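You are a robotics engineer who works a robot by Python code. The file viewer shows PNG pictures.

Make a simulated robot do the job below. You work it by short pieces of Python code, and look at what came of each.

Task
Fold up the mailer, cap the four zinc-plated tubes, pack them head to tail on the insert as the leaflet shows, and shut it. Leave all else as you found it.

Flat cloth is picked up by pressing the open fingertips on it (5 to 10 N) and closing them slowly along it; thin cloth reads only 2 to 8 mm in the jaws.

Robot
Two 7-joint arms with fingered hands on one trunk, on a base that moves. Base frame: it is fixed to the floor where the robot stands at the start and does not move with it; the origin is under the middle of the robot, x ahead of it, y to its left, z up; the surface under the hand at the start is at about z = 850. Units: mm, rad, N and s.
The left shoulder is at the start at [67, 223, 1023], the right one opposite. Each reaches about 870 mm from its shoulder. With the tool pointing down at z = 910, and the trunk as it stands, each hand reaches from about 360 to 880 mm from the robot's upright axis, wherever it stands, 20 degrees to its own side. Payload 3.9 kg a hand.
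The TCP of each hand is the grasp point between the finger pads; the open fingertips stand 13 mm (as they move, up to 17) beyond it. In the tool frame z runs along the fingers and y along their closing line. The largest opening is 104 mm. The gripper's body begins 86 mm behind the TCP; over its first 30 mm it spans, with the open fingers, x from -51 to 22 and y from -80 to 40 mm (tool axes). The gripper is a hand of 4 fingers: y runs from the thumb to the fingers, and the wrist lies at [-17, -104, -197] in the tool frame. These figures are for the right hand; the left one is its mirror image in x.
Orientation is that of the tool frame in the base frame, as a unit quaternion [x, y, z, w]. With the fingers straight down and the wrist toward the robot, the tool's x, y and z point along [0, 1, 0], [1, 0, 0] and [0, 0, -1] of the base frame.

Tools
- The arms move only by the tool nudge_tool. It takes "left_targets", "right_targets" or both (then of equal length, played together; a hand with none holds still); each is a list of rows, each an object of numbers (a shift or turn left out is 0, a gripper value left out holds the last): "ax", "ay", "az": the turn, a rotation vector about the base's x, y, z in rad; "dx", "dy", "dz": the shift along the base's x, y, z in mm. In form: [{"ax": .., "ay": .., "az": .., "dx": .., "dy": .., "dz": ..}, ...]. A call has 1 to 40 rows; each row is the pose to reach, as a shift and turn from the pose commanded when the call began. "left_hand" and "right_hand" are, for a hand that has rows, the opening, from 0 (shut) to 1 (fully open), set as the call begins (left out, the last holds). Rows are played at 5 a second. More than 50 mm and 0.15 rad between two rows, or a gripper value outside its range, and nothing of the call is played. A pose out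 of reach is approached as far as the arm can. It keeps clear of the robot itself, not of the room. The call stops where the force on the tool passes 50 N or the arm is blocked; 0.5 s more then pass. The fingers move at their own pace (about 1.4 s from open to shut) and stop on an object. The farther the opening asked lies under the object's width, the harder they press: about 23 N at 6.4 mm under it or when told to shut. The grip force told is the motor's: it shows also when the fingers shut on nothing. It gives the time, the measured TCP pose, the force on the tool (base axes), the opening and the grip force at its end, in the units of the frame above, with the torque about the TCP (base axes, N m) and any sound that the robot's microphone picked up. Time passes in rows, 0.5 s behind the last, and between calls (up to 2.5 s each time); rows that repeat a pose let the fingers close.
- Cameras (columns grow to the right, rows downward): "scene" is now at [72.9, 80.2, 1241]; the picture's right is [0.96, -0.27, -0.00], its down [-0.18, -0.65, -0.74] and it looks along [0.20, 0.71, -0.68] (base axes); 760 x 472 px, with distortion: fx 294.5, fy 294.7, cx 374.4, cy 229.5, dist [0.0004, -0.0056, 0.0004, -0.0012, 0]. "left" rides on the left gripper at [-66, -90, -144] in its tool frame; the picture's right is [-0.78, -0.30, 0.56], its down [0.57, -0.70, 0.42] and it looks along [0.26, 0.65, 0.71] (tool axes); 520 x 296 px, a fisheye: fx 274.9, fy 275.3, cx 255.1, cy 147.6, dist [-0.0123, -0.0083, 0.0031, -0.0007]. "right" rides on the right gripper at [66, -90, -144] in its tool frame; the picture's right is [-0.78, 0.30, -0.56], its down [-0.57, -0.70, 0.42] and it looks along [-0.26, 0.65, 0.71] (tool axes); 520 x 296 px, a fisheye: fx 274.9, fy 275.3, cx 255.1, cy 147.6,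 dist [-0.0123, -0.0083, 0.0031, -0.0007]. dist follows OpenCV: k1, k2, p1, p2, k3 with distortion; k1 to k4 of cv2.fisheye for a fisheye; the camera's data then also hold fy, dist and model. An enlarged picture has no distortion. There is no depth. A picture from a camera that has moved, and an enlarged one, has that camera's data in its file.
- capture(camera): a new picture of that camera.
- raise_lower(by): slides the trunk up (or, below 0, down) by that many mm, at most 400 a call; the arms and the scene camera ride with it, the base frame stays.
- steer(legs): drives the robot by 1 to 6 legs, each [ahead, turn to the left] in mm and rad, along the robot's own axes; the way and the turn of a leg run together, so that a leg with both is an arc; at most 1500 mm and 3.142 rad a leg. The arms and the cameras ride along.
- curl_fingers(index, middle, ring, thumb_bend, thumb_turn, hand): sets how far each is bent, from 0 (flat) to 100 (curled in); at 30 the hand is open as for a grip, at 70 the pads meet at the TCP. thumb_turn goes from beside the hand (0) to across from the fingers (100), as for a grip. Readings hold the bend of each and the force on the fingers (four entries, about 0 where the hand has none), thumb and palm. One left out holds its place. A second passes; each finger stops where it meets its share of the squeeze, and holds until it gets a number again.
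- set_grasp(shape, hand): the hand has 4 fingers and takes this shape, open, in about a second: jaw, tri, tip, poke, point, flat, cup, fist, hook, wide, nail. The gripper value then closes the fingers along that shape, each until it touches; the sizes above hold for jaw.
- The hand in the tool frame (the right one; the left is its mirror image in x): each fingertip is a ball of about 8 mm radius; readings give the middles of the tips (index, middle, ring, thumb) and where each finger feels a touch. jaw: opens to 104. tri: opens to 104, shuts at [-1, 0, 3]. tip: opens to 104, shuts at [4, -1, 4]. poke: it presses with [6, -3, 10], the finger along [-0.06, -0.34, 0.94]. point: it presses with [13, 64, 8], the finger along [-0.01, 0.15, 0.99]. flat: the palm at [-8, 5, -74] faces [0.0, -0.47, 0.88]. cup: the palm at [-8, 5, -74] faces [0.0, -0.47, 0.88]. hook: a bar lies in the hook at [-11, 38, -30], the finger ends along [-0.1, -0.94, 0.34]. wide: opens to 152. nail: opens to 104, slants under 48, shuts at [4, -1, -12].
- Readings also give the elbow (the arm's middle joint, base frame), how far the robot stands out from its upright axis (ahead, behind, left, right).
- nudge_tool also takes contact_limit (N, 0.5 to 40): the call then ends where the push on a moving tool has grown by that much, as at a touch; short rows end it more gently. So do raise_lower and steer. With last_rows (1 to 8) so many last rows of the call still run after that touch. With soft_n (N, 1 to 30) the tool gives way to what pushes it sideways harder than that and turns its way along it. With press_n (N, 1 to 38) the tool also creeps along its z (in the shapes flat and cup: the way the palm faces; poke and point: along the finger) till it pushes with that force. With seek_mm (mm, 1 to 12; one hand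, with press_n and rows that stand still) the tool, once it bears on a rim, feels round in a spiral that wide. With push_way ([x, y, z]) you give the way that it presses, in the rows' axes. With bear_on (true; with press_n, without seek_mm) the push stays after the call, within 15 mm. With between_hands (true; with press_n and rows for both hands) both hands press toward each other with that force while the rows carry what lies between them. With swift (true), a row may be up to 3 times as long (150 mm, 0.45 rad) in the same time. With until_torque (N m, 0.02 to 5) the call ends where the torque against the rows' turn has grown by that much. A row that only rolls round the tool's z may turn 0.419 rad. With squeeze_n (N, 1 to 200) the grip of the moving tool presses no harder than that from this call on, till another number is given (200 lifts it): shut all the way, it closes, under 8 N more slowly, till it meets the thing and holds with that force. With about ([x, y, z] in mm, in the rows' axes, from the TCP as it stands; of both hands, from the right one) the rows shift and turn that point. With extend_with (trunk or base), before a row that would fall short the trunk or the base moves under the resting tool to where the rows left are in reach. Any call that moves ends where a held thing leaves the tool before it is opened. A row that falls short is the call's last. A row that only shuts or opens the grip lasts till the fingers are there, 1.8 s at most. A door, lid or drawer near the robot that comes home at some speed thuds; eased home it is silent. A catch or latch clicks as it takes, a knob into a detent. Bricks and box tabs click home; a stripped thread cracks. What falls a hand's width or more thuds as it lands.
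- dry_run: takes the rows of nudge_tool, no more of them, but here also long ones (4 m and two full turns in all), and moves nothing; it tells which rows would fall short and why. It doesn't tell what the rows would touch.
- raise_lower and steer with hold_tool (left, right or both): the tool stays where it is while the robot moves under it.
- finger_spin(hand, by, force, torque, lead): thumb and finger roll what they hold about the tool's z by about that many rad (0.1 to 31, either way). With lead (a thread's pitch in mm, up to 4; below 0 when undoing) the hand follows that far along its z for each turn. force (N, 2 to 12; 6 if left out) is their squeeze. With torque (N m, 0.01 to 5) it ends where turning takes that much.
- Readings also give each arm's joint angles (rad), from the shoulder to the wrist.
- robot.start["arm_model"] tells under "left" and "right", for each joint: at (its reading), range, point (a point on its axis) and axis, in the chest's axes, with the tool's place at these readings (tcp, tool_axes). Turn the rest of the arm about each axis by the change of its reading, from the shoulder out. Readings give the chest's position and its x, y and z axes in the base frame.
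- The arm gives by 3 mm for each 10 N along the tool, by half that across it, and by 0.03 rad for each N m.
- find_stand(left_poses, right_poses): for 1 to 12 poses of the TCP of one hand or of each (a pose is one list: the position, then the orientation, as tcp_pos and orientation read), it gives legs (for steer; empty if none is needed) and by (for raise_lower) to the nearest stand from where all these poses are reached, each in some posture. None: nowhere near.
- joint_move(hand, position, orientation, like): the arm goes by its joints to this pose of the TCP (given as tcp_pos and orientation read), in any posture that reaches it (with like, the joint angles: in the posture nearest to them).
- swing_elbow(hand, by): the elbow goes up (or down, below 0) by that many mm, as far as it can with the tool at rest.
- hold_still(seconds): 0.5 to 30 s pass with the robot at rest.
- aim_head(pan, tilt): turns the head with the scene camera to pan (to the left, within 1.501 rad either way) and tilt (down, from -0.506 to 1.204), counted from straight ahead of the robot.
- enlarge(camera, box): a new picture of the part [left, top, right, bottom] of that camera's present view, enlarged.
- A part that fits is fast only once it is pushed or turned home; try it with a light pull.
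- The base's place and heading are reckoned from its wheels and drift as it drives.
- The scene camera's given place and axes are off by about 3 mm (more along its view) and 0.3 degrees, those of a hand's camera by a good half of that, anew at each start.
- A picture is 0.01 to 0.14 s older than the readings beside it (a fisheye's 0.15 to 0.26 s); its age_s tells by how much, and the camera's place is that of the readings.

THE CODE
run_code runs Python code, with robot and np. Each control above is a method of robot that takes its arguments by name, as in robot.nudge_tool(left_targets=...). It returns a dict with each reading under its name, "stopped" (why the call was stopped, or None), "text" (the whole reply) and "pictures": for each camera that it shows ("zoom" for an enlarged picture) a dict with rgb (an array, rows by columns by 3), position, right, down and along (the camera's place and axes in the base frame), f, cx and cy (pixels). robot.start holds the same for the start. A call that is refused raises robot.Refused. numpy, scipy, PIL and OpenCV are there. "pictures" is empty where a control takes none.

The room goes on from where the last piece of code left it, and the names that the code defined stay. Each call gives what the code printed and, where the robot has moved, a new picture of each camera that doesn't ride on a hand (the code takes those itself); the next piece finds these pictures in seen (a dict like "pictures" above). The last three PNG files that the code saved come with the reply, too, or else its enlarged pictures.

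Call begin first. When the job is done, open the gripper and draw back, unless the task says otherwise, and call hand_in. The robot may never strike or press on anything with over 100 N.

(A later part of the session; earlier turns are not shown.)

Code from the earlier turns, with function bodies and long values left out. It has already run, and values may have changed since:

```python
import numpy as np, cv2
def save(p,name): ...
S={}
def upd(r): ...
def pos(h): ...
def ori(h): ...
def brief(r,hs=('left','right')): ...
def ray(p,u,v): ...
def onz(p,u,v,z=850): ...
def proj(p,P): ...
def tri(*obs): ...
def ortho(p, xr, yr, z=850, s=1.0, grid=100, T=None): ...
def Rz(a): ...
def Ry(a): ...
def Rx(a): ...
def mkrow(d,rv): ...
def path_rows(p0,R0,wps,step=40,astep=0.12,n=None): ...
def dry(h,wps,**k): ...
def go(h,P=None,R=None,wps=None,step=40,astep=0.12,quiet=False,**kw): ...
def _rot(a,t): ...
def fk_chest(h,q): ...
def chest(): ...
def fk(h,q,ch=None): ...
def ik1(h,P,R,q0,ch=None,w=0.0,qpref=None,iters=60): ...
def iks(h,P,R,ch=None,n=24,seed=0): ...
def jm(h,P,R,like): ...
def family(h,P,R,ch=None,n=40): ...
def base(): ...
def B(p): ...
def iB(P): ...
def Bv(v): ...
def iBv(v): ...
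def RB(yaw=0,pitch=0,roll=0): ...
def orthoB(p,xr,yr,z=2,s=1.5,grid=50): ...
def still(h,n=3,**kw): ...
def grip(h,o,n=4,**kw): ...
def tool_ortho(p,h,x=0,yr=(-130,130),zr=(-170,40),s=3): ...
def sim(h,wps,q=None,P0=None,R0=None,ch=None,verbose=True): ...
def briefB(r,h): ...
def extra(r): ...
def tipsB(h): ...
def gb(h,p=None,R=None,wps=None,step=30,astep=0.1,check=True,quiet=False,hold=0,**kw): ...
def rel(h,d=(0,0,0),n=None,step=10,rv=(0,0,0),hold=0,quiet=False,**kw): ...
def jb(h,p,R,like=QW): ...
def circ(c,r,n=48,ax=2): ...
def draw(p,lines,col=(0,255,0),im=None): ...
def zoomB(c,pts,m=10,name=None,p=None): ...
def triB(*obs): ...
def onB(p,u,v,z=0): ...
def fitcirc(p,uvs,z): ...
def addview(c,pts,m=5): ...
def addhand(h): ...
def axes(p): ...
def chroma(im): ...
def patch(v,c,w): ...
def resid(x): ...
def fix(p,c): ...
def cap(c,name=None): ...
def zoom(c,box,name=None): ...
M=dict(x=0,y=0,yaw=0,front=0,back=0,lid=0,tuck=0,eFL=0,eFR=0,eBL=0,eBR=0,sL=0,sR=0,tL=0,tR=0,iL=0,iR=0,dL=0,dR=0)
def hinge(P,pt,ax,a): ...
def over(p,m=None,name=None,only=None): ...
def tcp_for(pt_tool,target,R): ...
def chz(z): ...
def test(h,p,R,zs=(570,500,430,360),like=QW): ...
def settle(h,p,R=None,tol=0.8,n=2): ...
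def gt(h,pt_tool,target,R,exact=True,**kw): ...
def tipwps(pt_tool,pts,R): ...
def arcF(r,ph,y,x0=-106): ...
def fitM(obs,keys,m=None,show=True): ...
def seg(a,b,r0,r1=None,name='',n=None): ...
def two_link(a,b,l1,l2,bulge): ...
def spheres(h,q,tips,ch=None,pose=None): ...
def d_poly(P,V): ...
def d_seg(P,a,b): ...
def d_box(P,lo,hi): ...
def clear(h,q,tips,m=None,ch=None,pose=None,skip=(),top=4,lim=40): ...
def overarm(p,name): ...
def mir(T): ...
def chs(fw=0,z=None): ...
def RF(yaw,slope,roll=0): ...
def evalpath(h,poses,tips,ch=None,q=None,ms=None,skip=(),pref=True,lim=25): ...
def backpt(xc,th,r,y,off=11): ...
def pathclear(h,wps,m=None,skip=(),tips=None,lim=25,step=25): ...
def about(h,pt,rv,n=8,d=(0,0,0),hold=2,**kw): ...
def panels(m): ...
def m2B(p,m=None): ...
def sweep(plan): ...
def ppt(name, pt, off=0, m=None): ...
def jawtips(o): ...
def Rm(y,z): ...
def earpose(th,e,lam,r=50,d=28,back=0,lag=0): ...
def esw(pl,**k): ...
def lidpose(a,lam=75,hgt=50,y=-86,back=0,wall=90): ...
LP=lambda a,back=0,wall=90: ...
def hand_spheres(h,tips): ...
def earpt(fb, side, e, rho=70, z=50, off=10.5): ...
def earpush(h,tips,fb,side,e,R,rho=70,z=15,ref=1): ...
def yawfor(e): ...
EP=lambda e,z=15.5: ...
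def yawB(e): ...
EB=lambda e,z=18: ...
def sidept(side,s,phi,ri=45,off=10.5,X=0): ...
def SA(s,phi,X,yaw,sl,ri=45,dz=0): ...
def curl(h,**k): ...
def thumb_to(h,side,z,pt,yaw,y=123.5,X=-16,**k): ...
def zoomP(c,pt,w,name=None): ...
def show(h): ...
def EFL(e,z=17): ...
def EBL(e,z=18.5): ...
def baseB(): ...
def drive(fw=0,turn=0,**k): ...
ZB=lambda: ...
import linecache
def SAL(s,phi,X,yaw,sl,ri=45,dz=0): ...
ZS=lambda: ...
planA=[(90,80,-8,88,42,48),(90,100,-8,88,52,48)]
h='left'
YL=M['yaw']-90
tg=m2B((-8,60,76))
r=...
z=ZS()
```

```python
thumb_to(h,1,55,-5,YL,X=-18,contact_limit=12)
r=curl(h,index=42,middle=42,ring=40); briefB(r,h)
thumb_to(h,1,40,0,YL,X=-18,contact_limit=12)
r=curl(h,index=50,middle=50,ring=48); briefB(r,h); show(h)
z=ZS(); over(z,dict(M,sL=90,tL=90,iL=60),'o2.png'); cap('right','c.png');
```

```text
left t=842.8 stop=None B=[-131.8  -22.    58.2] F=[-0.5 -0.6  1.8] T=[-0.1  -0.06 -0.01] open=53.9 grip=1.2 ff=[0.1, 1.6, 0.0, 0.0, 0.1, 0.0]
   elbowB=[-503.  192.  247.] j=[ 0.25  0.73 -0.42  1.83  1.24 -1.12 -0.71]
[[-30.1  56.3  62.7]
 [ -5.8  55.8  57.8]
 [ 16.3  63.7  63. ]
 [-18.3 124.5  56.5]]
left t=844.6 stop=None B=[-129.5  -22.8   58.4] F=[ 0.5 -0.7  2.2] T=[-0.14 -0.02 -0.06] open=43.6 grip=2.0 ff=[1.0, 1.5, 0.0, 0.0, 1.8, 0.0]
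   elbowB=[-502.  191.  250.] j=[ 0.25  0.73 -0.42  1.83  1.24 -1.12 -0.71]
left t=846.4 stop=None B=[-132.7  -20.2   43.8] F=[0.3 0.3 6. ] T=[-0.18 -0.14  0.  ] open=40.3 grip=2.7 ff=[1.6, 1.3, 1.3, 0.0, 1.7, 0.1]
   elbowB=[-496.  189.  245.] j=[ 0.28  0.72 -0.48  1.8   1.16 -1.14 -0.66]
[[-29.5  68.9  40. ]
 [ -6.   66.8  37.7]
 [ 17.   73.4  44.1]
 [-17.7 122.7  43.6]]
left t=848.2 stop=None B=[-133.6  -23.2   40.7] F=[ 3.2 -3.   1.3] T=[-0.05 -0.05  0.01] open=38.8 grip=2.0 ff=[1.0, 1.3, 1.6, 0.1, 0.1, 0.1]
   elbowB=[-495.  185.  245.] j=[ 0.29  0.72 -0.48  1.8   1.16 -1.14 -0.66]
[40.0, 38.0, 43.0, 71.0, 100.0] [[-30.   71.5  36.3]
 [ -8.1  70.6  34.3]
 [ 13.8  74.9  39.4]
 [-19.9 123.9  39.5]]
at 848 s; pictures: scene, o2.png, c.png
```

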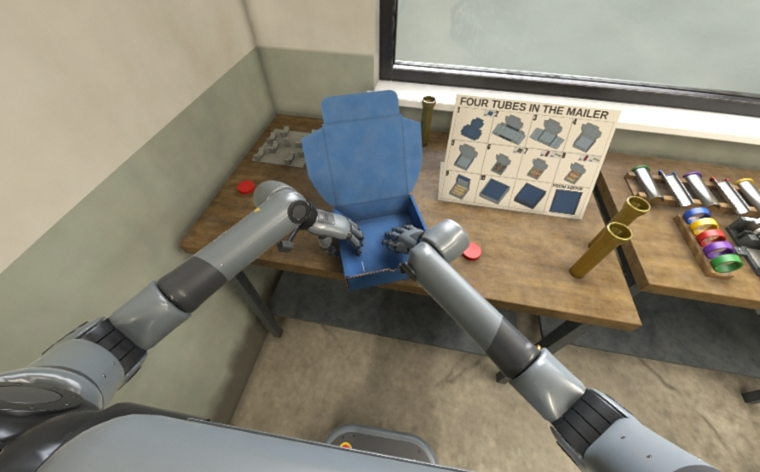

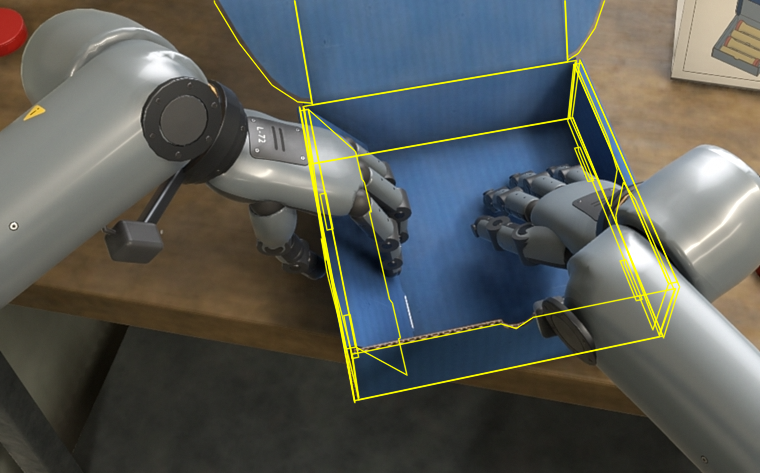

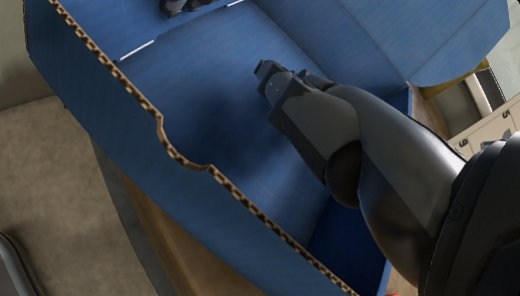

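```python
thumb_to(h,1,28,2,YL,X=-18,contact_limit=12)
r=curl(h,index=56,middle=56,ring=56); briefB(r,h); show(h)
thumb_to(h,1,19,4,YL,y=123,X=-18,contact_limit=10)
for b in(62,70):
    r=upd(robot.curl_fingers(hand=h,index=b,middle=b,ring=b)); extra(r); briefB(r,h); show(h)
z=zoomP('scene',m2B((-50,100,30)),35,'a.png'); cap('right','c.png');
```

```text
left t=849.5 stop=None B=[-129.9  -23.5   31.3] F=[ 0.3 -2.3  2.6] T=[-0.11 -0.08 -0.04] open=36.8 grip=1.8 ff=[1.0, 1.3, 1.2, 0.0, 0.1, 0.0]
   elbowB=[-488.  182.  246.] j=[ 0.31  0.7  -0.51  1.76  1.13 -1.14 -0.66]
[[-26.6  72.1  26. ]
 [ -4.5  71.3  23.7]
 [ 16.9  75.5  30.4]
 [-17.3 122.5  30.5]]
left t=851.7 stop=None B=[-129.8  -23.2   29.2] F=[ 3.  -3.7 -1.1] T=[-0.01  0.02 -0.04] open=29.3 grip=2.0 ff=[0.7, 1.0, 1.9, 0.0, 0.2, 0.0]
   elbowB=[-489.  181.  242.] j=[ 0.31  0.7  -0.52  1.75  1.13 -1.15 -0.66]
[48.0, 47.0, 50.0, 69.0, 100.0] [[-25.9  80.7  24.3]
 [ -4.6  79.8  22.7]
 [ 15.7  84.2  27.5]
 [-17.  122.8  28.4]]
left t=853.1 stop=None B=[-128.6  -24.5   24.1] F=[ 3.9 -3.7  6.1] T=[-0.19 -0.1   0.04] open=27.7 grip=3.1 ff=[3.8, 1.1, 2.0, 0.0, 0.0, 0.1]
   elbowB=[-485.  180.  247.] j=[ 0.31  0.7  -0.54  1.75  1.09 -1.14 -0.64]
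[[-25.6  82.1  18. ]
 [ -4.1  79.9  17.1]
 [ 17.2  83.   22.6]
 [-14.6 123.   22.4]]
left t=854.4 stop=None B=[-128.5  -24.9   24.2] F=[ 4.2 -4.6  6. ] T=[-0.19 -0.18 -0.08] open=26.4 grip=7.7 ff=[3.9, 3.4, 3.8, 0.0, 3.2, 0.1]
   elbowB=[-485.  180.  247.] j=[ 0.31  0.7  -0.54  1.75  1.09 -1.14 -0.64]
[50.0, 50.0, 52.0, 70.0, 100.0] [[-25.4  81.7  16.8]
 [ -4.7  81.7  16.1]
 [ 16.9  83.5  21.5]
 [-16.6 122.1  22.3]]
left t=855.7 stop=None B=[-130.7  -26.4   24. ] F=[ 5.  -5.2  6.9] T=[-0.2  -0.23 -0.13] open=25.5 grip=9.7 ff=[5.0, 4.0, 5.1, 0.1, 5.4, 0.0]
   elbowB=[-485.  179.  244.] j=[ 0.32  0.7  -0.54  1.75  1.09 -1.14 -0.63]
[50.0, 50.0, 52.0, 70.0, 100.0] [[-28.2  83.1  16.6]
 [ -6.   81.   16.9]
 [ 14.   84.2  21.4]
 [-19.3 121.7  22.2]]
at 856 s; pictures: scene, a.png, c.png
```

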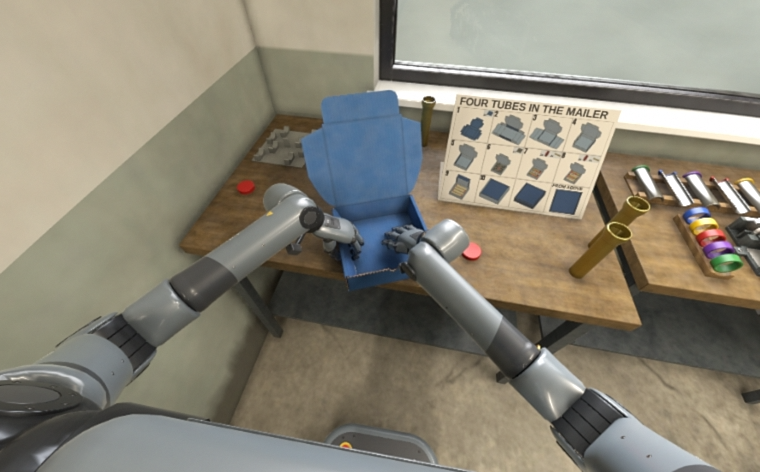

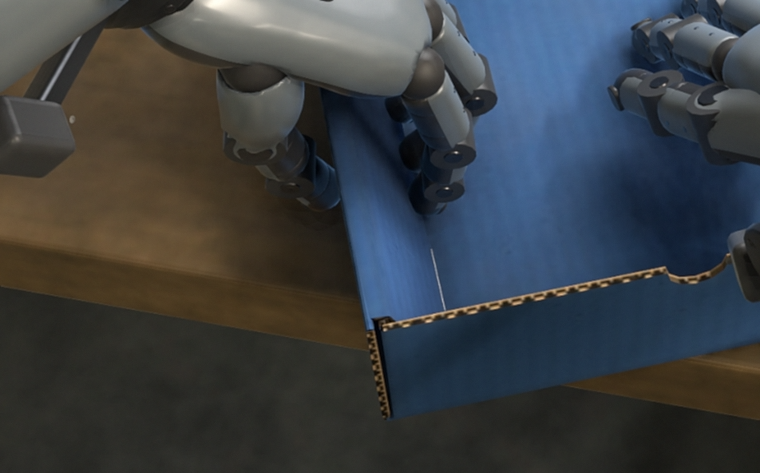

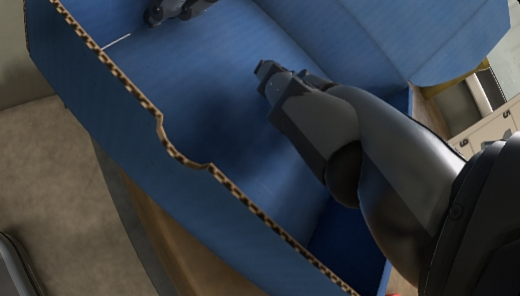

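```python
still(h,1,squeeze_n=45)
def sq(f=80,t=85):
    r=upd(robot.curl_fingers(hand=h,index=f,middle=f,ring=f,thumb_bend=t)); extra(r); briefB(r,h); show(h); return r
sq()
for i in range(3):
    c=tipsB(h)[3]
    r=about(h,c,Rz(M['yaw']).apply([np.radians(-5),0,0]),n=3,hold=1,d=(0,0,0.7))
    sq()
    if S[h+'_opening']<8.5: break
z=zoomP('scene',m2B((-50,100,30)),35,'a.png'); cap('right','c.png');
```

```text
left t=857.7 stop=None B=[-130.5  -26.6   23.8] F=[ 4.5 -5.5  5.8] T=[-0.31 -0.43 -0.25] open=24.4 grip=19.0 ff=[7.3, 7.8, 8.8, 0.0, 14.2, 0.0]
   elbowB=[-487.  180.  244.] j=[ 0.31  0.7  -0.54  1.75  1.09 -1.14 -0.64]
[51.0, 51.0, 53.0, 69.0, 100.0] [[-28.1  82.9  16.6]
 [ -7.   82.7  16.5]
 [ 14.5  83.8  20.6]
 [-18.7 120.8  22.3]]
left t=859.0 stop=None B=[-130.1  -25.8   22.4] F=[ 4.7 -5.7  1.2] T=[-0.12 -0.25 -0.21] open=23.6 grip=16.8 ff=[6.4, 6.7, 8.4, 0.1, 12.9, 0.1]
   elbowB=[-497.  185.  241.] j=[ 0.27  0.7  -0.5   1.75  1.16 -1.09 -0.71]
left t=860.3 stop=None B=[-130.2  -24.1   20.7] F=[ 4.8 -4.5  0.9] T=[-0.16 -0.24 -0.29] open=22.7 grip=20.1 ff=[6.8, 7.6, 9.1, 0.1, 16.4, 0.0]
   elbowB=[-497.  185.  241.] j=[ 0.27  0.7  -0.5   1.75  1.16 -1.09 -0.72]
[50.0, 50.0, 52.0, 73.0, 100.0] [[-27.   84.6  15.8]
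 [ -5.9  84.3  15.7]
 [ 15.8  84.5  19.5]
 [-18.4 119.7  18.8]]
left t=861.6 stop=None B=[-131.7  -22.4   20.4] F=[ 2.3 -3.  -0.7] T=[-0.02 -0.09 -0.28] open=20.1 grip=18.2 ff=[5.6, 6.2, 7.6, 0.1, 16.5, 0.0]
   elbowB=[-505.  186.  240.] j=[ 0.24  0.7  -0.46  1.74  1.24 -1.05 -0.8 ]
left t=862.9 stop=None B=[-131.9  -21.9   20.7] F=[ 1.9 -2.4 -1.4] T=[-0.06 -0.14 -0.3 ] open=19.5 grip=19.7 ff=[6.5, 6.7, 8.0, 0.1, 18.0, 0.1]
   elbowB=[-508.  185.  238.] j=[ 0.24  0.7  -0.45  1.74  1.25 -1.06 -0.81]
[51.0, 51.0, 53.0, 75.0, 100.0] [[-27.3  87.3  17.7]
 [ -6.2  86.9  17.6]
 [ 14.   88.   22.2]
 [-19.6 120.8  20.3]]
left t=864.2 stop=None B=[-133.3  -22.2   19.2] F=[ 1.8 -0.  -4.9] T=[ 0.08  0.03 -0.23] open=17.8 grip=17.2 ff=[5.0, 5.9, 6.5, 0.1, 17.2, 0.1]
   elbowB=[-514.  182.  240.] j=[ 0.2   0.69 -0.4   1.72  1.33 -1.02 -0.9 ]
left t=865.5 stop=None B=[-133.1  -22.1   19.7] F=[-0.8 -1.1 -5.7] T=[-0.02 -0.06 -0.3 ] open=16.0 grip=19.6 ff=[7.0, 6.3, 6.3, 0.1, 19.2, 0.0]
   elbowB=[-520.  185.  237.] j=[ 0.2   0.69 -0.4   1.73  1.33 -1.02 -0.9 ]
[52.0, 52.0, 53.0, 78.0, 100.0] [[-28.   89.4  18.9]
 [ -7.3  89.2  18.5]
 [ 13.4  90.4  22.8]
 [-20.5 119.6  20.2]]
at 865 s; pictures: scene, a.png, c.png
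```

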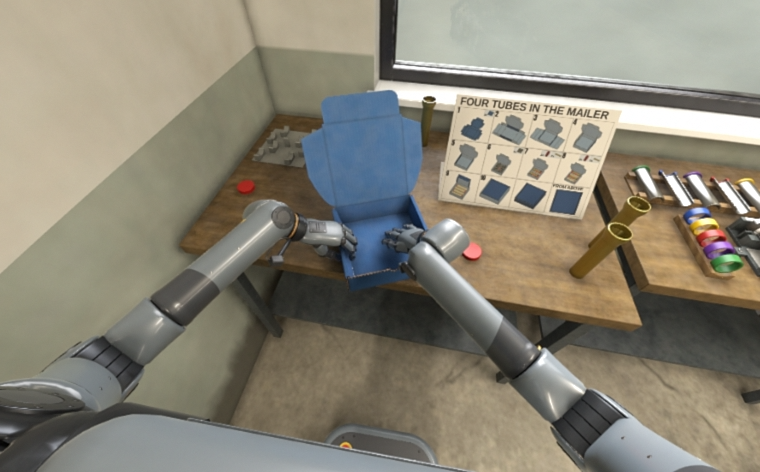

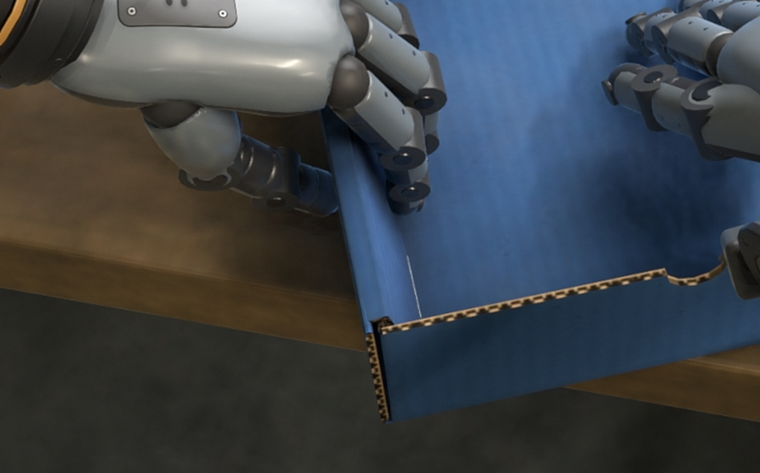

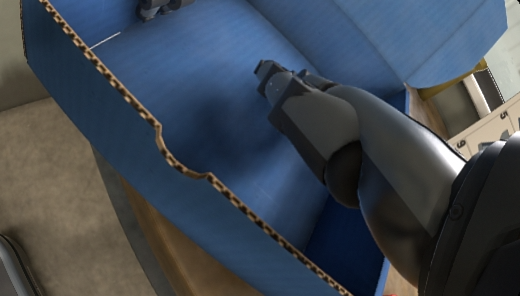

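```python
for i in range(2):
    c=tipsB(h)[3]
    r=about(h,c,Rz(M['yaw']).apply([np.radians(-5),0,0]),n=3,hold=1,d=(0,0,0.3))
    sq()
    if S[h+'_opening']<8.5: break
briefB(S,'right')
z=zoomP('scene',m2B((-50,100,30)),35,'a.png'); cap('right','c.png');
```

```text
left t=866.8 stop=None B=[-132.7  -22.    20.1] F=[ 1.3 -0.  -4.5] T=[ 0.21  0.14 -0.19] open=15.1 grip=20.6 ff=[9.6, 5.7, 5.8, 0.0, 20.8, 0.0]
   elbowB=[-524.  182.  230.] j=[ 0.17  0.68 -0.36  1.71  1.42 -1.   -0.99]
left t=868.1 stop=None B=[-132.7  -22.1   19.7] F=[ 0.8 -0.8 -6.3] T=[ 0.19  0.1  -0.19] open=14.8 grip=20.9 ff=[8.6, 6.3, 6.4, 0.0, 20.5, 0.0]
   elbowB=[-526.  183.  229.] j=[ 0.17  0.68 -0.36  1.71  1.42 -1.   -0.99]
[52.0, 53.0, 54.0, 78.0, 100.0] [[-27.4  89.2  21.4]
 [ -7.   90.2  19.9]
 [ 13.8  91.5  23.5]
 [-20.7 117.7  21.1]]
left t=869.4 stop=None B=[-131.   -20.7   19.5] F=[ 3.4 -3.8 -6.9] T=[ 0.82  0.48 -0.06] open=14.8 grip=25.5 ff=[15.6, 5.0, 5.6, 0.1, 24.9, 0.0]
   elbowB=[-528.  178.  230.] j=[ 0.15  0.66 -0.32  1.68  1.49 -1.   -1.06]
left t=870.7 stop=None B=[-130.8  -21.5   20.7] F=[ 1.9 -3.8 -6.5] T=[ 0.57  0.21 -0.11] open=14.3 grip=22.9 ff=[11.8, 6.2, 6.2, 0.0, 21.6, 0.0]
   elbowB=[-532.  178.  231.] j=[ 0.15  0.66 -0.32  1.68  1.5  -0.99 -1.08]
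[54.0, 55.0, 56.0, 77.0, 100.0] [[-24.   91.5  25.2]
 [ -4.8  92.6  22.1]
 [ 16.   94.   26.5]
 [-18.8 119.9  21.3]]
right t=870.7 stop=None B=[ -96.  -196.5   -9.7] F=[-1.2  2.2 16.8] T=[ 0.78 -1.5   0.17] open=0.1 grip=0.1 ff=[8.2, 0.6, 8.2, 0.0, 0.0, 0.1]
   elbowB=[-434. -481.  195.] j=[ 0.35  0.26 -0.75  1.55  0.27 -1.06  0.3 ]
at 871 s; pictures: scene, a.png, c.png
```

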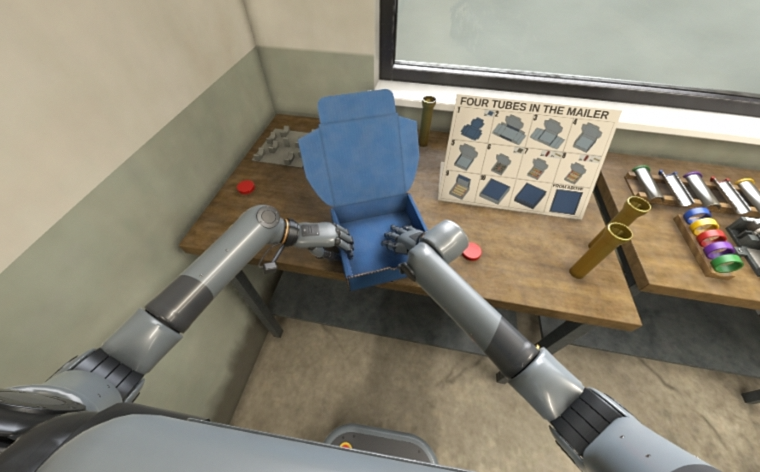

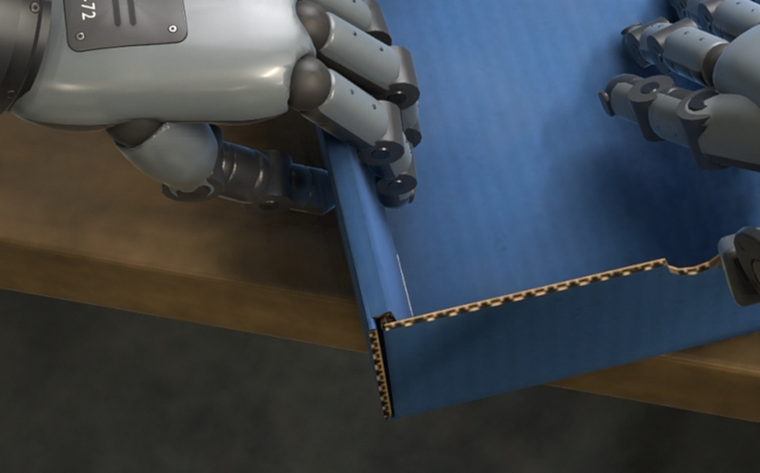

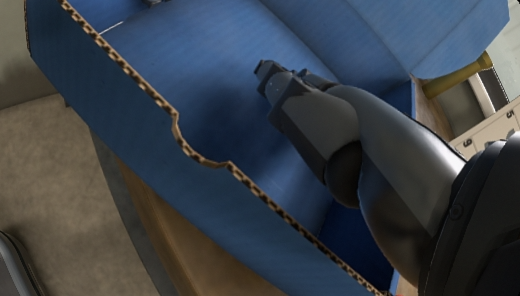

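```python
c=tipsB(h)[3]
r=about(h,c,Rz(M['yaw']).apply([np.radians(10),0,0]),n=5,d=(0,0,-1),hold=1); show(h)
r=curl(h,index=54,middle=54,ring=54,thumb_bend=69); show(h); briefB(r,h)
c=tipsB(h)[3]
r=about(h,c,Rz(M['yaw']).apply([np.radians(16),0,0]),n=8,d=(0,0,0),hold=2); show(h); briefB(r,'right'); show('right')
z=zoomP('scene',m2B((-50,100,30)),35,'a.png'); z=ZS(); over(z,dict(M,sL=90,tL=90,iL=90),'o2.png');
```

```text
left t=872.4 stop=None B=[-131.7  -22.7   21.3] F=[ 1.3 -0.1  2.4] T=[-0.15 -0.17 -0.19] open=13.8 grip=19.0 ff=[6.3, 6.9, 6.0, 0.0, 17.2, 0.0]
   elbowB=[-521.  183.  238.] j=[ 0.2   0.7  -0.4   1.73  1.34 -1.01 -0.9 ]
[54.0, 55.0, 56.0, 76.0, 100.0] [[-26.4  91.6  20.1]
 [ -6.2  91.9  19.1]
 [ 14.   93.3  22.9]
 [-20.2 119.1  22.1]]
[53.0, 53.0, 54.0, 68.0, 100.0] [[-28.   90.5  21.7]
 [ -7.1  91.3  20.9]
 [ 14.4  92.5  24.6]
 [-18.9 130.4  16.4]]
left t=874.9 stop=None B=[-133.7  -21.5   21.5] F=[ 0.6 -1.5  0.6] T=[-0.02 -0.01  0.02] open=25.9 grip=0.3 ff=[0.6, 0.2, 0.1, 0.1, 0.0, 0.0]
   elbowB=[-516.  187.  234.] j=[ 0.19  0.7  -0.4   1.74  1.32 -1.01 -0.88]
left t=877.4 stop=None B=[-132.7  -23.2   19.4] F=[ 1.4 -2.9  3.7] T=[-0.04 -0.1   0.  ] open=24.9 grip=3.0 ff=[0.7, 4.2, 0.1, 0.0, 0.1, 0.0]
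   elbowB=[-486.  182.  246.] j=[ 0.32  0.7  -0.56  1.75  1.07 -1.15 -0.62]
[55.0, 55.0, 54.0, 68.0, 100.0] [[-28.   91.4  13.3]
 [ -7.4  92.1  11.4]
 [ 14.7  90.7  15.1]
 [-18.7 129.5  17.3]]
right t=877.4 stop=None B=[ -95.5 -196.5   -6.7] F=[ 4.   3.2 18.4] T=[ 0.97 -1.73  0.12] open=96.1 grip=0.1 ff=[0.1, 18.3, 0.0, 0.0, 0.1, 0.0]
   elbowB=[-433. -479.  195.] j=[ 0.35  0.26 -0.75  1.56  0.26 -1.05  0.3 ]
[0.0, 0.0, 0.0, 70.0, 0.0] [[ 33.3 -20.9  12.1]
 [ 49.2 -45.6   8.9]
 [ 45.7 -74.6  12.2]
 [ -8.2  -4.5  36.9]]
at 877 s; pictures: scene, a.png, o2.png
```

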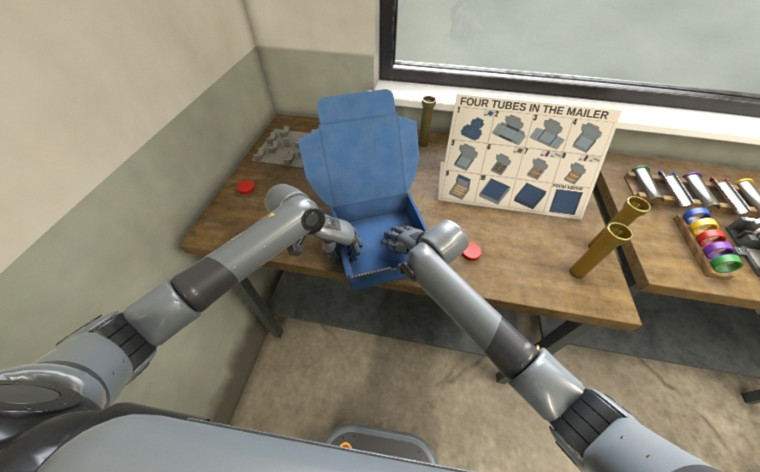

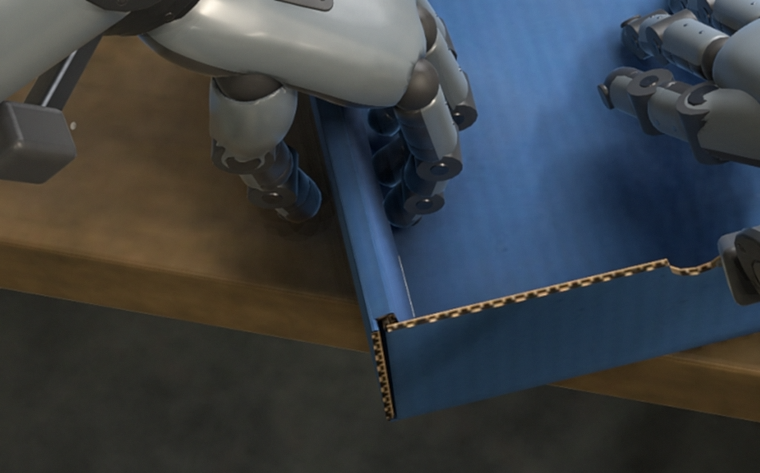

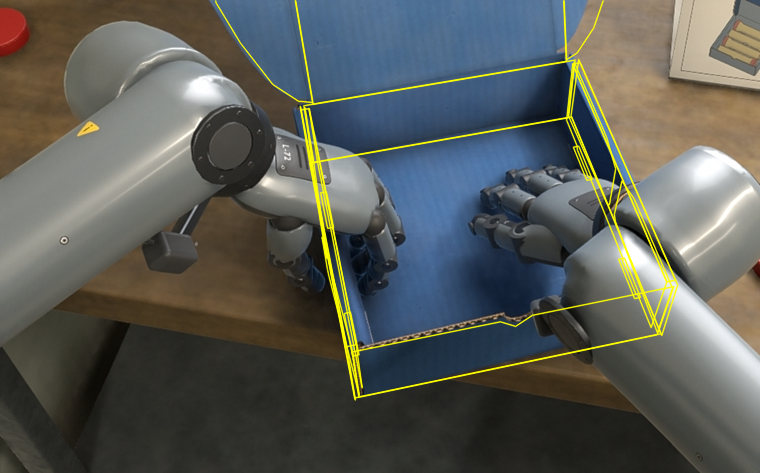

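```python
rel(h,Rz(M['yaw']).apply([0,-3,1.5]),n=2,hold=1,quiet=True)
r=upd(robot.curl_fingers(hand=h,thumb_bend=85)); extra(r); briefB(r,h); show(h)
sq()
for i in range(4):
    c=tipsB(h)[3]
    r=about(h,c,Rz(M['yaw']+2).apply([np.radians(-5),0,0]),n=3,hold=1,d=(0,0,0.3))
    sq()
    if S[h+'_opening']<8.5: break
briefB(S,'right')
z=zoomP('scene',m2B((-50,100,30)),35,'a.png'); cap('right','c.png');
```

```text
left t=879.8 stop=None B=[-135.6  -23.4   18.1] F=[-5.9  3.9  0.6] T=[-0.3  -0.1  -0.12] open=14.8 grip=19.2 ff=[8.2, 8.2, 1.2, 0.1, 20.8, 0.0]
   elbowB=[-486.  183.  244.] j=[ 0.32  0.7  -0.56  1.75  1.08 -1.15 -0.62]
[53.0, 54.0, 55.0, 77.0, 100.0] [[-31.2  89.1  11.8]
 [-10.5  90.6  11.6]
 [ 10.1  91.   16.4]
 [-24.7 117.2  19.5]]
left t=881.3 stop=None B=[-134.   -24.6   19.9] F=[-5.7  3.5  0.4] T=[-0.22 -0.13 -0.11] open=14.7 grip=17.3 ff=[8.1, 7.6, 2.5, 0.0, 15.9, 0.0]
   elbowB=[-486.  183.  244.] j=[ 0.32  0.7  -0.56  1.75  1.07 -1.15 -0.62]
[53.0, 54.0, 56.0, 76.0, 100.0] [[-28.3  90.   12.3]
 [ -8.7  90.5  11.5]
 [ 11.6  92.1  16.8]
 [-22.8 115.9  21.5]]
left t=882.6 stop=None B=[-134.8  -24.3   18.3] F=[-6.1  4.3  0.2] T=[-0.16 -0.19 -0.12] open=14.5 grip=16.4 ff=[3.6, 10.5, 1.6, 0.1, 16.9, 0.0]
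   elbowB=[-497.  183.  243.] j=[ 0.28  0.7  -0.52  1.75  1.14 -1.1  -0.69]
left t=883.9 stop=None B=[-135.9  -24.6   18. ] F=[-7.2  2.9  0.4] T=[-0.11 -0.15 -0.14] open=10.0 grip=17.6 ff=[4.7, 8.1, 2.8, 0.1, 20.6, 0.2]
   elbowB=[-497.  183.  243.] j=[ 0.28  0.7  -0.52  1.75  1.14 -1.1  -0.69]
[56.0, 57.0, 58.0, 75.0, 100.0] [[-31.4  94.1  11.8]
 [-11.4  94.5  11.2]
 [  8.8  95.5  16.8]
 [-24.2 116.3  20.3]]
left t=885.2 stop=None B=[-136.3  -24.9   15.2] F=[-6.1  4.1  0.3] T=[ 0.02 -0.09 -0.14] open=9.0 grip=16.2 ff=[4.6, 5.7, 2.4, 0.1, 19.4, 0.0]
   elbowB=[-508.  182.  238.] j=[ 0.24  0.7  -0.48  1.75  1.21 -1.05 -0.77]
left t=886.5 stop=None B=[-134.   -25.    18.6] F=[-3.4  1.4  0.1] T=[-0.05  0.02 -0.23] open=7.5 grip=16.6 ff=[4.8, 7.6, 4.2, 0.0, 17.5, 0.0]
   elbowB=[-503.  182.  236.] j=[ 0.24  0.7  -0.48  1.75  1.22 -1.05 -0.77]
[57.0, 58.0, 60.0, 75.0, 100.0] [[-29.8  95.9  14.2]
 [ -9.1  96.6  13.3]
 [ 10.1  97.3  18. ]
 [-23.7 116.2  18.8]]
right t=886.5 stop=None B=[ -96.  -198.6   -5.5] F=[ 3.5  1.5 17.2] T=[ 0.91 -1.63 -0.18] open=96.1 grip=0.0 ff=[0.0, 17.5, 0.1, 0.1, 0.1, 0.1]
   elbowB=[-435. -480.  194.] j=[ 0.35  0.26 -0.75  1.56  0.26 -1.06  0.31]
at 887 s; pictures: scene, a.png, c.png
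```

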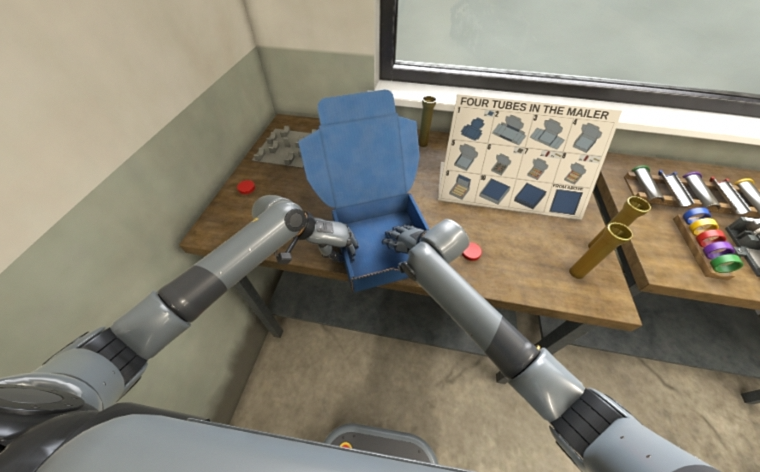

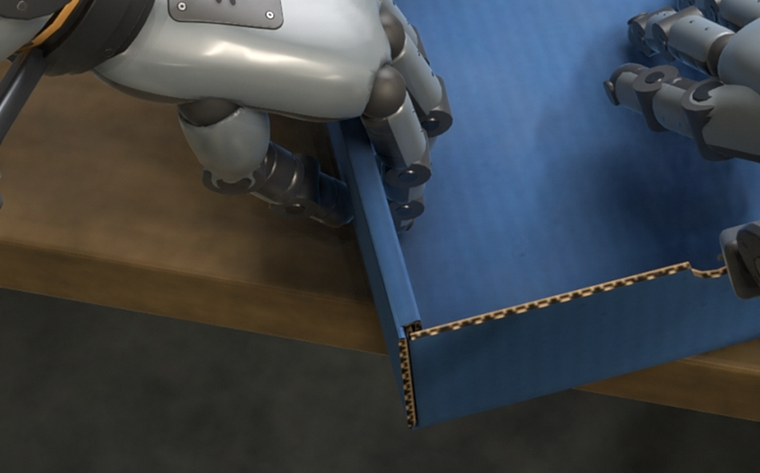

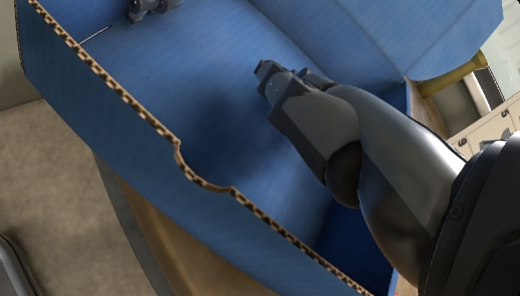

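```python
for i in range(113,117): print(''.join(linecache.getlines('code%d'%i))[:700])
c=tipsB(h)[3]
r=about(h,c,Rz(M['yaw']+3).apply([np.radians(5),0,0]),n=4,hold=1,d=(0,0,0)); show(h)
r=upd(robot.curl_fingers(hand=h,index=61,middle=61,ring=62,thumb_bend=76)); extra(r); briefB(r,h); show(h)
r=upd(robot.hold_still(seconds=1)); extra(r); briefB(r,h)
z1=zoom('right',(60,5,130,60),'a.png')
```

```text
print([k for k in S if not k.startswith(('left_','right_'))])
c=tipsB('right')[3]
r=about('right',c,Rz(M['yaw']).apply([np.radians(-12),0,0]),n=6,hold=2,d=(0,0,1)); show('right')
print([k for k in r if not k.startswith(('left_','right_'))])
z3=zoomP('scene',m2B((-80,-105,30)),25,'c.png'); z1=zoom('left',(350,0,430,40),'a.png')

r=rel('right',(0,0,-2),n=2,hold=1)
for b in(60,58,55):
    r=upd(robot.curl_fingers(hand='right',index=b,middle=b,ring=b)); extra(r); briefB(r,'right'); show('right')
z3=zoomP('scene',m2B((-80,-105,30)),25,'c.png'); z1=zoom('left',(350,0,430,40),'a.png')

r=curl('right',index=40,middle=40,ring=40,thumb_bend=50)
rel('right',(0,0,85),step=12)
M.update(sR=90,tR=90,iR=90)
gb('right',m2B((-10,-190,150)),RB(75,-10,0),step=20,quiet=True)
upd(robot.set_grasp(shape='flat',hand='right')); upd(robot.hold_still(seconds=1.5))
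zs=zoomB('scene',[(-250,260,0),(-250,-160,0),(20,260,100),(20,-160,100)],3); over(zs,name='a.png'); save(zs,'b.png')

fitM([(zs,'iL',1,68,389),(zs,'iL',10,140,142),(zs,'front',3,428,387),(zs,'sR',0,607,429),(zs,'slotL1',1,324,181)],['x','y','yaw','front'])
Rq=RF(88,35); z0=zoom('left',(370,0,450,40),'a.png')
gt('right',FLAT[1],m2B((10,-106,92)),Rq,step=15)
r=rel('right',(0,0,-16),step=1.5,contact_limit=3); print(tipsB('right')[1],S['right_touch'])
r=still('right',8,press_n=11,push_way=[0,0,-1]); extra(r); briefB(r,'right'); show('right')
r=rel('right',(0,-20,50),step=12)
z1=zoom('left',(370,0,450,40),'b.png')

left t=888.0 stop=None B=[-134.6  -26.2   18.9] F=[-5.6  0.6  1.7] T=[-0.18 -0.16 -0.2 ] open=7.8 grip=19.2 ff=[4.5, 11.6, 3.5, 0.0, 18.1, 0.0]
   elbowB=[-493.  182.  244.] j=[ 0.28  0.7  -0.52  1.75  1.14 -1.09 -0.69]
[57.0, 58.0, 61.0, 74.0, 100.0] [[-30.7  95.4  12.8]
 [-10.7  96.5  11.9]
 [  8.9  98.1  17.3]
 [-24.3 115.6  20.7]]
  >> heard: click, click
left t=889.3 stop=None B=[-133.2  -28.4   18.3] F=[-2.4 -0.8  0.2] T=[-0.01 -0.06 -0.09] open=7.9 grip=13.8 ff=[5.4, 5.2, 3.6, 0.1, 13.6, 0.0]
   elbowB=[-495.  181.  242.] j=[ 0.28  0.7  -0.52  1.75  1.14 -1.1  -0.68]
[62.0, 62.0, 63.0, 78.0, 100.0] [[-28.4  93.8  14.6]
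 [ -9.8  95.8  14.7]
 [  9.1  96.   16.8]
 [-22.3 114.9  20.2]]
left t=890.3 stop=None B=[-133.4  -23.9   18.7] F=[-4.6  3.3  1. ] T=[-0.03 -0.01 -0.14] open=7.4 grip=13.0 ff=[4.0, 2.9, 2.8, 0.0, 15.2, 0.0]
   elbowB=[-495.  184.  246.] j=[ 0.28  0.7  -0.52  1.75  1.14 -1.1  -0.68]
at 890 s; pictures: scene, a.png
```

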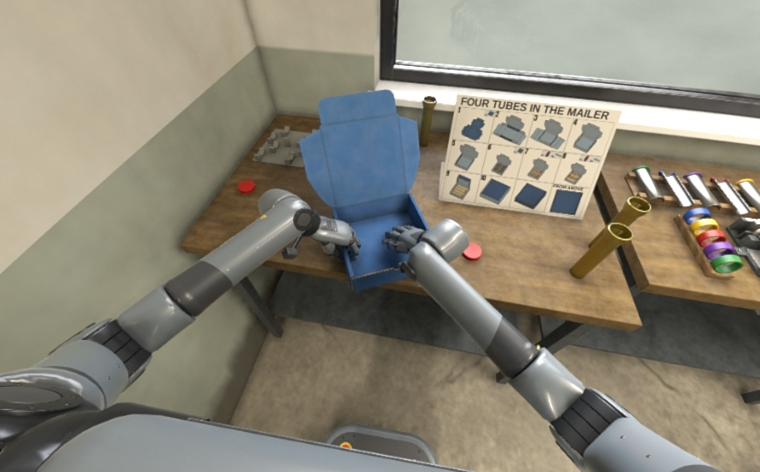

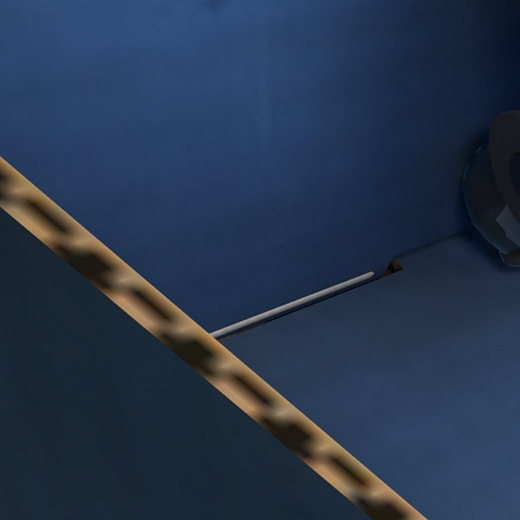

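```python
r=curl(h,index=40,middle=40,ring=40,thumb_bend=50); extra(r); show(h)
rel(h,(0,0,95),step=14)
M.update(sL=90,tL=90,iL=90,eFL=90,eBL=90)
gb(h,m2B((-10,200,150)),RB(M['yaw']-75,-10,0),step=20,quiet=True)
z1=zoom('right',(60,0,260,70),'a.png')
ZX=lambda: zoomB('scene',[m2B((x,y,z)) for x in(-115,115) for y in (-120,120) for z in (0,70)],10)
zs=ZX(); over(zs,M,'o.png'); save(zs,'z.png')
```

```text
[40.0, 40.0, 40.0, 46.0, 100.0] [[-29.7  68.3  15.9]
 [ -7.3  67.7  16.6]
 [ 15.   67.5  20.8]
 [-19.1 149.5  17.1]]
left t=894.0 stop=None B=[-131.7  -24.7  116.8] F=[-0.1  0.3  0.7] T=[-0.01 -0.02  0.03] open=67.6 grip=0.0 ff=[0.1, 0.0, 0.0, 0.1, 0.1, 0.0]
   elbowB=[-486.  204.  265.] j=[ 0.33  0.79 -0.42  1.94  1.21 -1.25 -0.53]
at 896 s; pictures: scene, a.png, o.png, z.png
```

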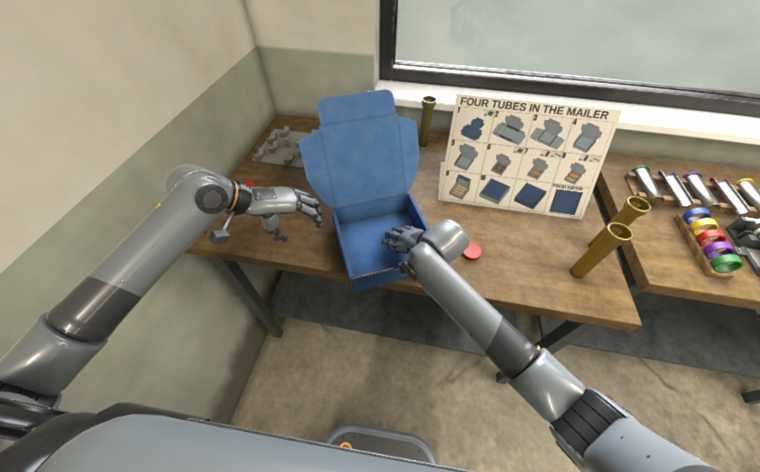

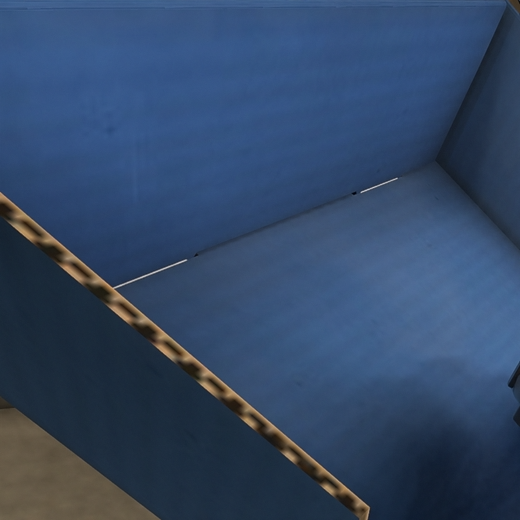

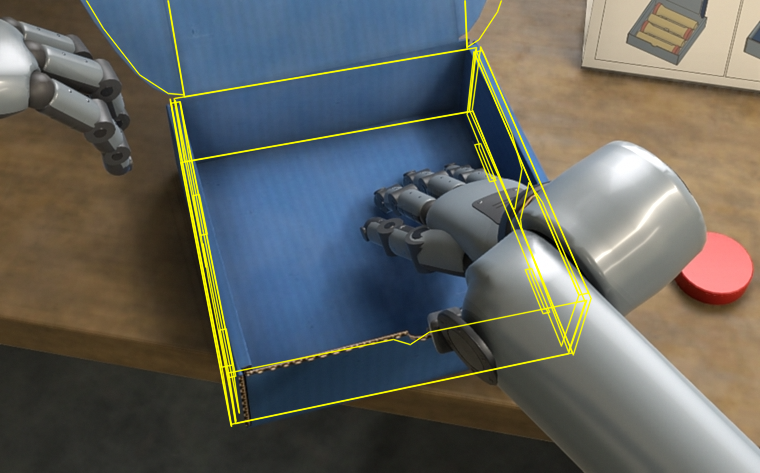

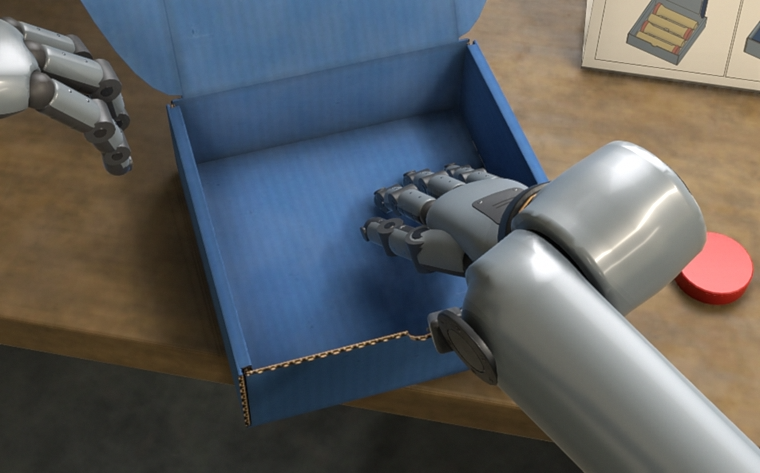

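```python
rel('right',(0,0,12),step=3,quiet=True); rel('right',(-10,-20,130),step=20)
gb('right',(-200,-400,170),RB(20,-10,0),step=30,quiet=True)
zs=ZX(); save(zs,'z.png'); over(zs,M,'o.png')
print({k:panels(M)[k].round().tolist() for k in ['floor','front','back','sL','sR','lid']})
```

```text
right t=898.9 stop=None B=[-108.9 -223.3  122.4] F=[ 0.7 -0.7  1. ] T=[0.01 0.01 0.02] open=96.1 grip=0.0 ff=[0.0, 0.0, 0.0, 0.1, 0.1, 0.0]
   elbowB=[-409. -497.  210.] j=[ 0.42  0.33 -0.62  1.89  0.4  -1.49  0.3 ]
  sim: margin (0.02, 4) err 0.075 q [-0.32  0.53 -0.24  2.49  0.27 -1.23  0.25] elbowB [-622. -581.  209.]
Traceback (most recent call last):
  File "code155", line 2, in <module>
    gb('right',(-200,-400,170),RB(20,-10,0),step=30,quiet=True)
    ~~^^^^^^^^^^^^^^^^^^^^^^^^^^^^^^^^^^^^^^^^^^^^^^^^^^^^^^^^^
  File "code22", line 23, in gb
    if m<0.1 or e>0.01: sim(h,wps); raise RuntimeError('poor reach')
                                    ^^^^^^^^^^^^^^^^^^^^^^^^^^^^^^^^
RuntimeError: poor reach
at 899 s; pictures: scene
```

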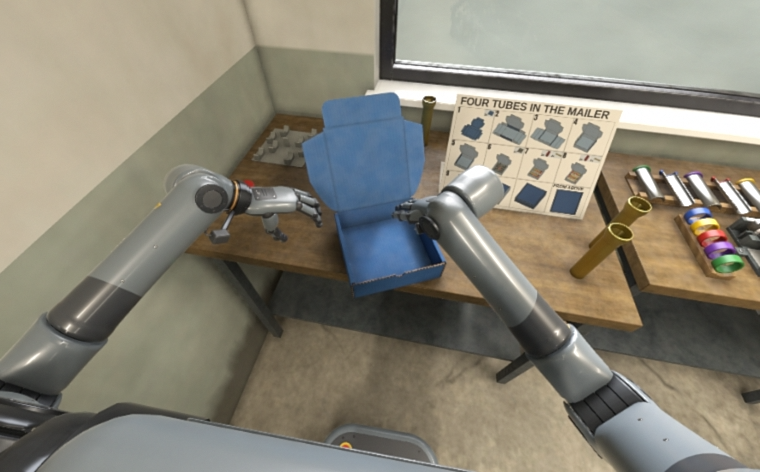

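```python
gb('right',(-100,-400,150),RB(45,-10,0),step=30,quiet=True)
zs=ZX(); save(zs,'z.png'); over(zs,M,'o.png')
Q=Rz(M['yaw'])
print({k:Q.inv().apply(panels(M)[k]-[M['x'],M['y'],0]).round().tolist() for k in ['floor','front','back','sL','sR','lid','tuck','dL','dR']})
```

```text
{'floor': [[-110.0, 113.0, 2.0], [110.0, 113.0, 2.0], [110.0, -113.0, 2.0], [-110.0, -113.0, 2.0]], 'front': [[-110.0, 111.0, 2.0], [-111.0, 111.0, 69.0], [-111.0, 11.0, 69.0], [-111.0, -0.0, 58.0], [-111.0, -11.0, 69.0], [-111.0, -111.0, 69.0], [-110.0, -111.0, 2.0]], 'back': [[110.0, 111.0, 2.0], [112.0, 111.0, 69.0], [112.0, -111.0, 69.0], [110.0, -111.0, 2.0]], 'sL': [[-111.0, 113.0, 2.0], [-111.0, 113.0, 70.0], [111.0, 113.0, 70.0], [111.0, 113.0, 2.0]], 'sR': [[-111.0, -113.0, 2.0], [-111.0, -113.0, 70.0], [111.0, -113.0, 70.0], [111.0, -113.0, 2.0]], 'lid': [[112.0, 103.0, 69.0], [198.0, 103.0, 265.0], [198.0, -103.0, 265.0], [112.0, -103.0, 69.0]], 'tuck': [[198.0, 98.0, 265.0], [216.0, 98.0, 305.0], [221.0, 92.0, 316.0], [223.0, 78.0, 321.0], [223.0, -78.0, 321.0], [221.0, -92.0, 316.0], [216.0, -98.0, 305.0], [198.0, -98.0, 265.0]], 'dL': [[112.0, 103.0, 70.0], [114.0, 114.0, 73.0], [121.0, 131.0, 89.0], [136.0, 149.0, 122.0], [149.0, 160.0, 152.0], [187.0, 160.0, 239.0], [195.0, 103.0, 258.0]], 'dR': [[112.0, -103.0, 70.0], [116.0, -114.0, 72.0], [128.0, -130.0, 85.0], [148.0, -147.0, 117.0], [164.0, -158.0, 146.0], [202.0, -158.0, 233.0], [195.0, -103.0, 258.0]]}
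at 901 s; pictures: scene, z.png, o.png
```

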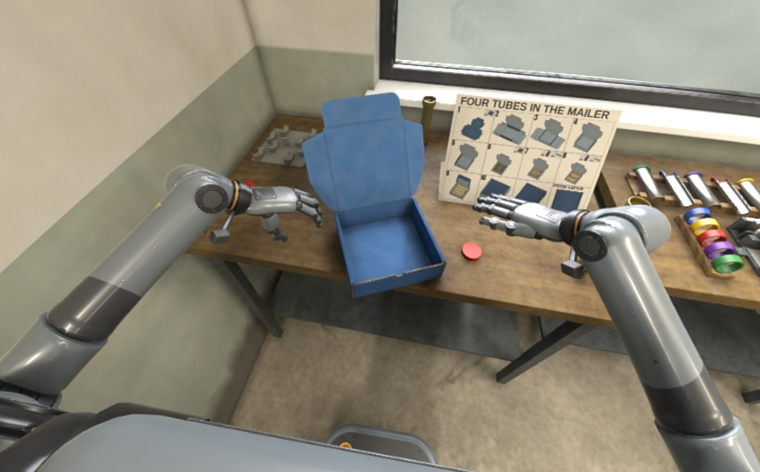

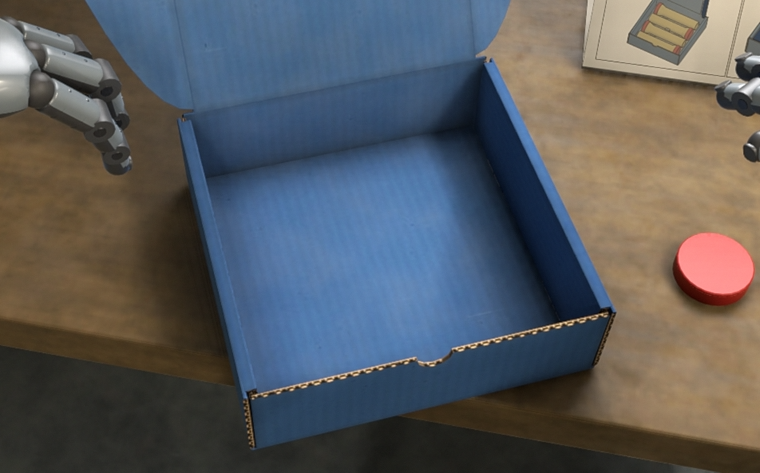

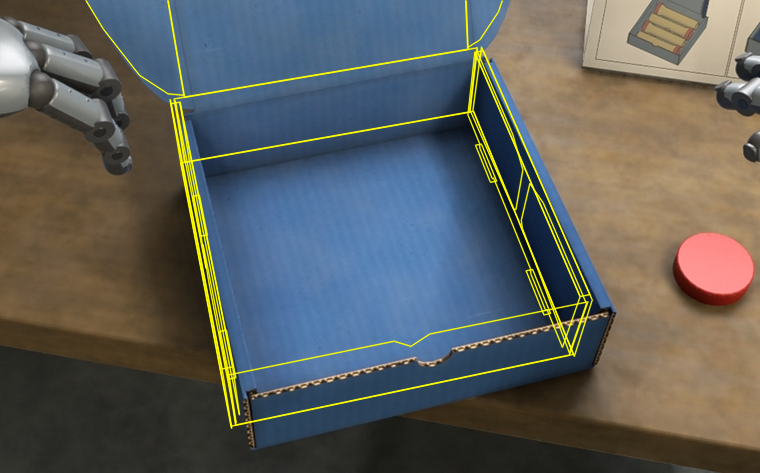

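```python
fitM([(zs,'sL',0,251,449),(zs,'sL',1,243,396),(zs,'sR',1,615,312),(zs,'sR',0,596,366),(zs,'front',3,432,365),(zs,'sL',2,179,118),(zs,'sR',2,492,59)],['x','y','yaw'])
M['front']=90;M['back']=90
over(zs,M,'o.png')
upd(robot.aim_head(pan=0,tilt=1.2)); p=cap('scene','a.png')
print(robot.start['stands out'], iB(p['position']).round(), baseB())
```

```text
{'x': -76.3, 'y': -134.6, 'yaw': 26.5} res [ 0.4  0.6  1.5  1.4 -1.   0.6 -1.7  2.4  0.7 -1.6  0.3 -1.8 -0.4 -2. ]
[584.0, 235.0, 572.0, 366.0] [-539. -213.  639.] [-648.2 -224.3    3.6]
at 902 s; pictures: scene, o.png, a.png
```

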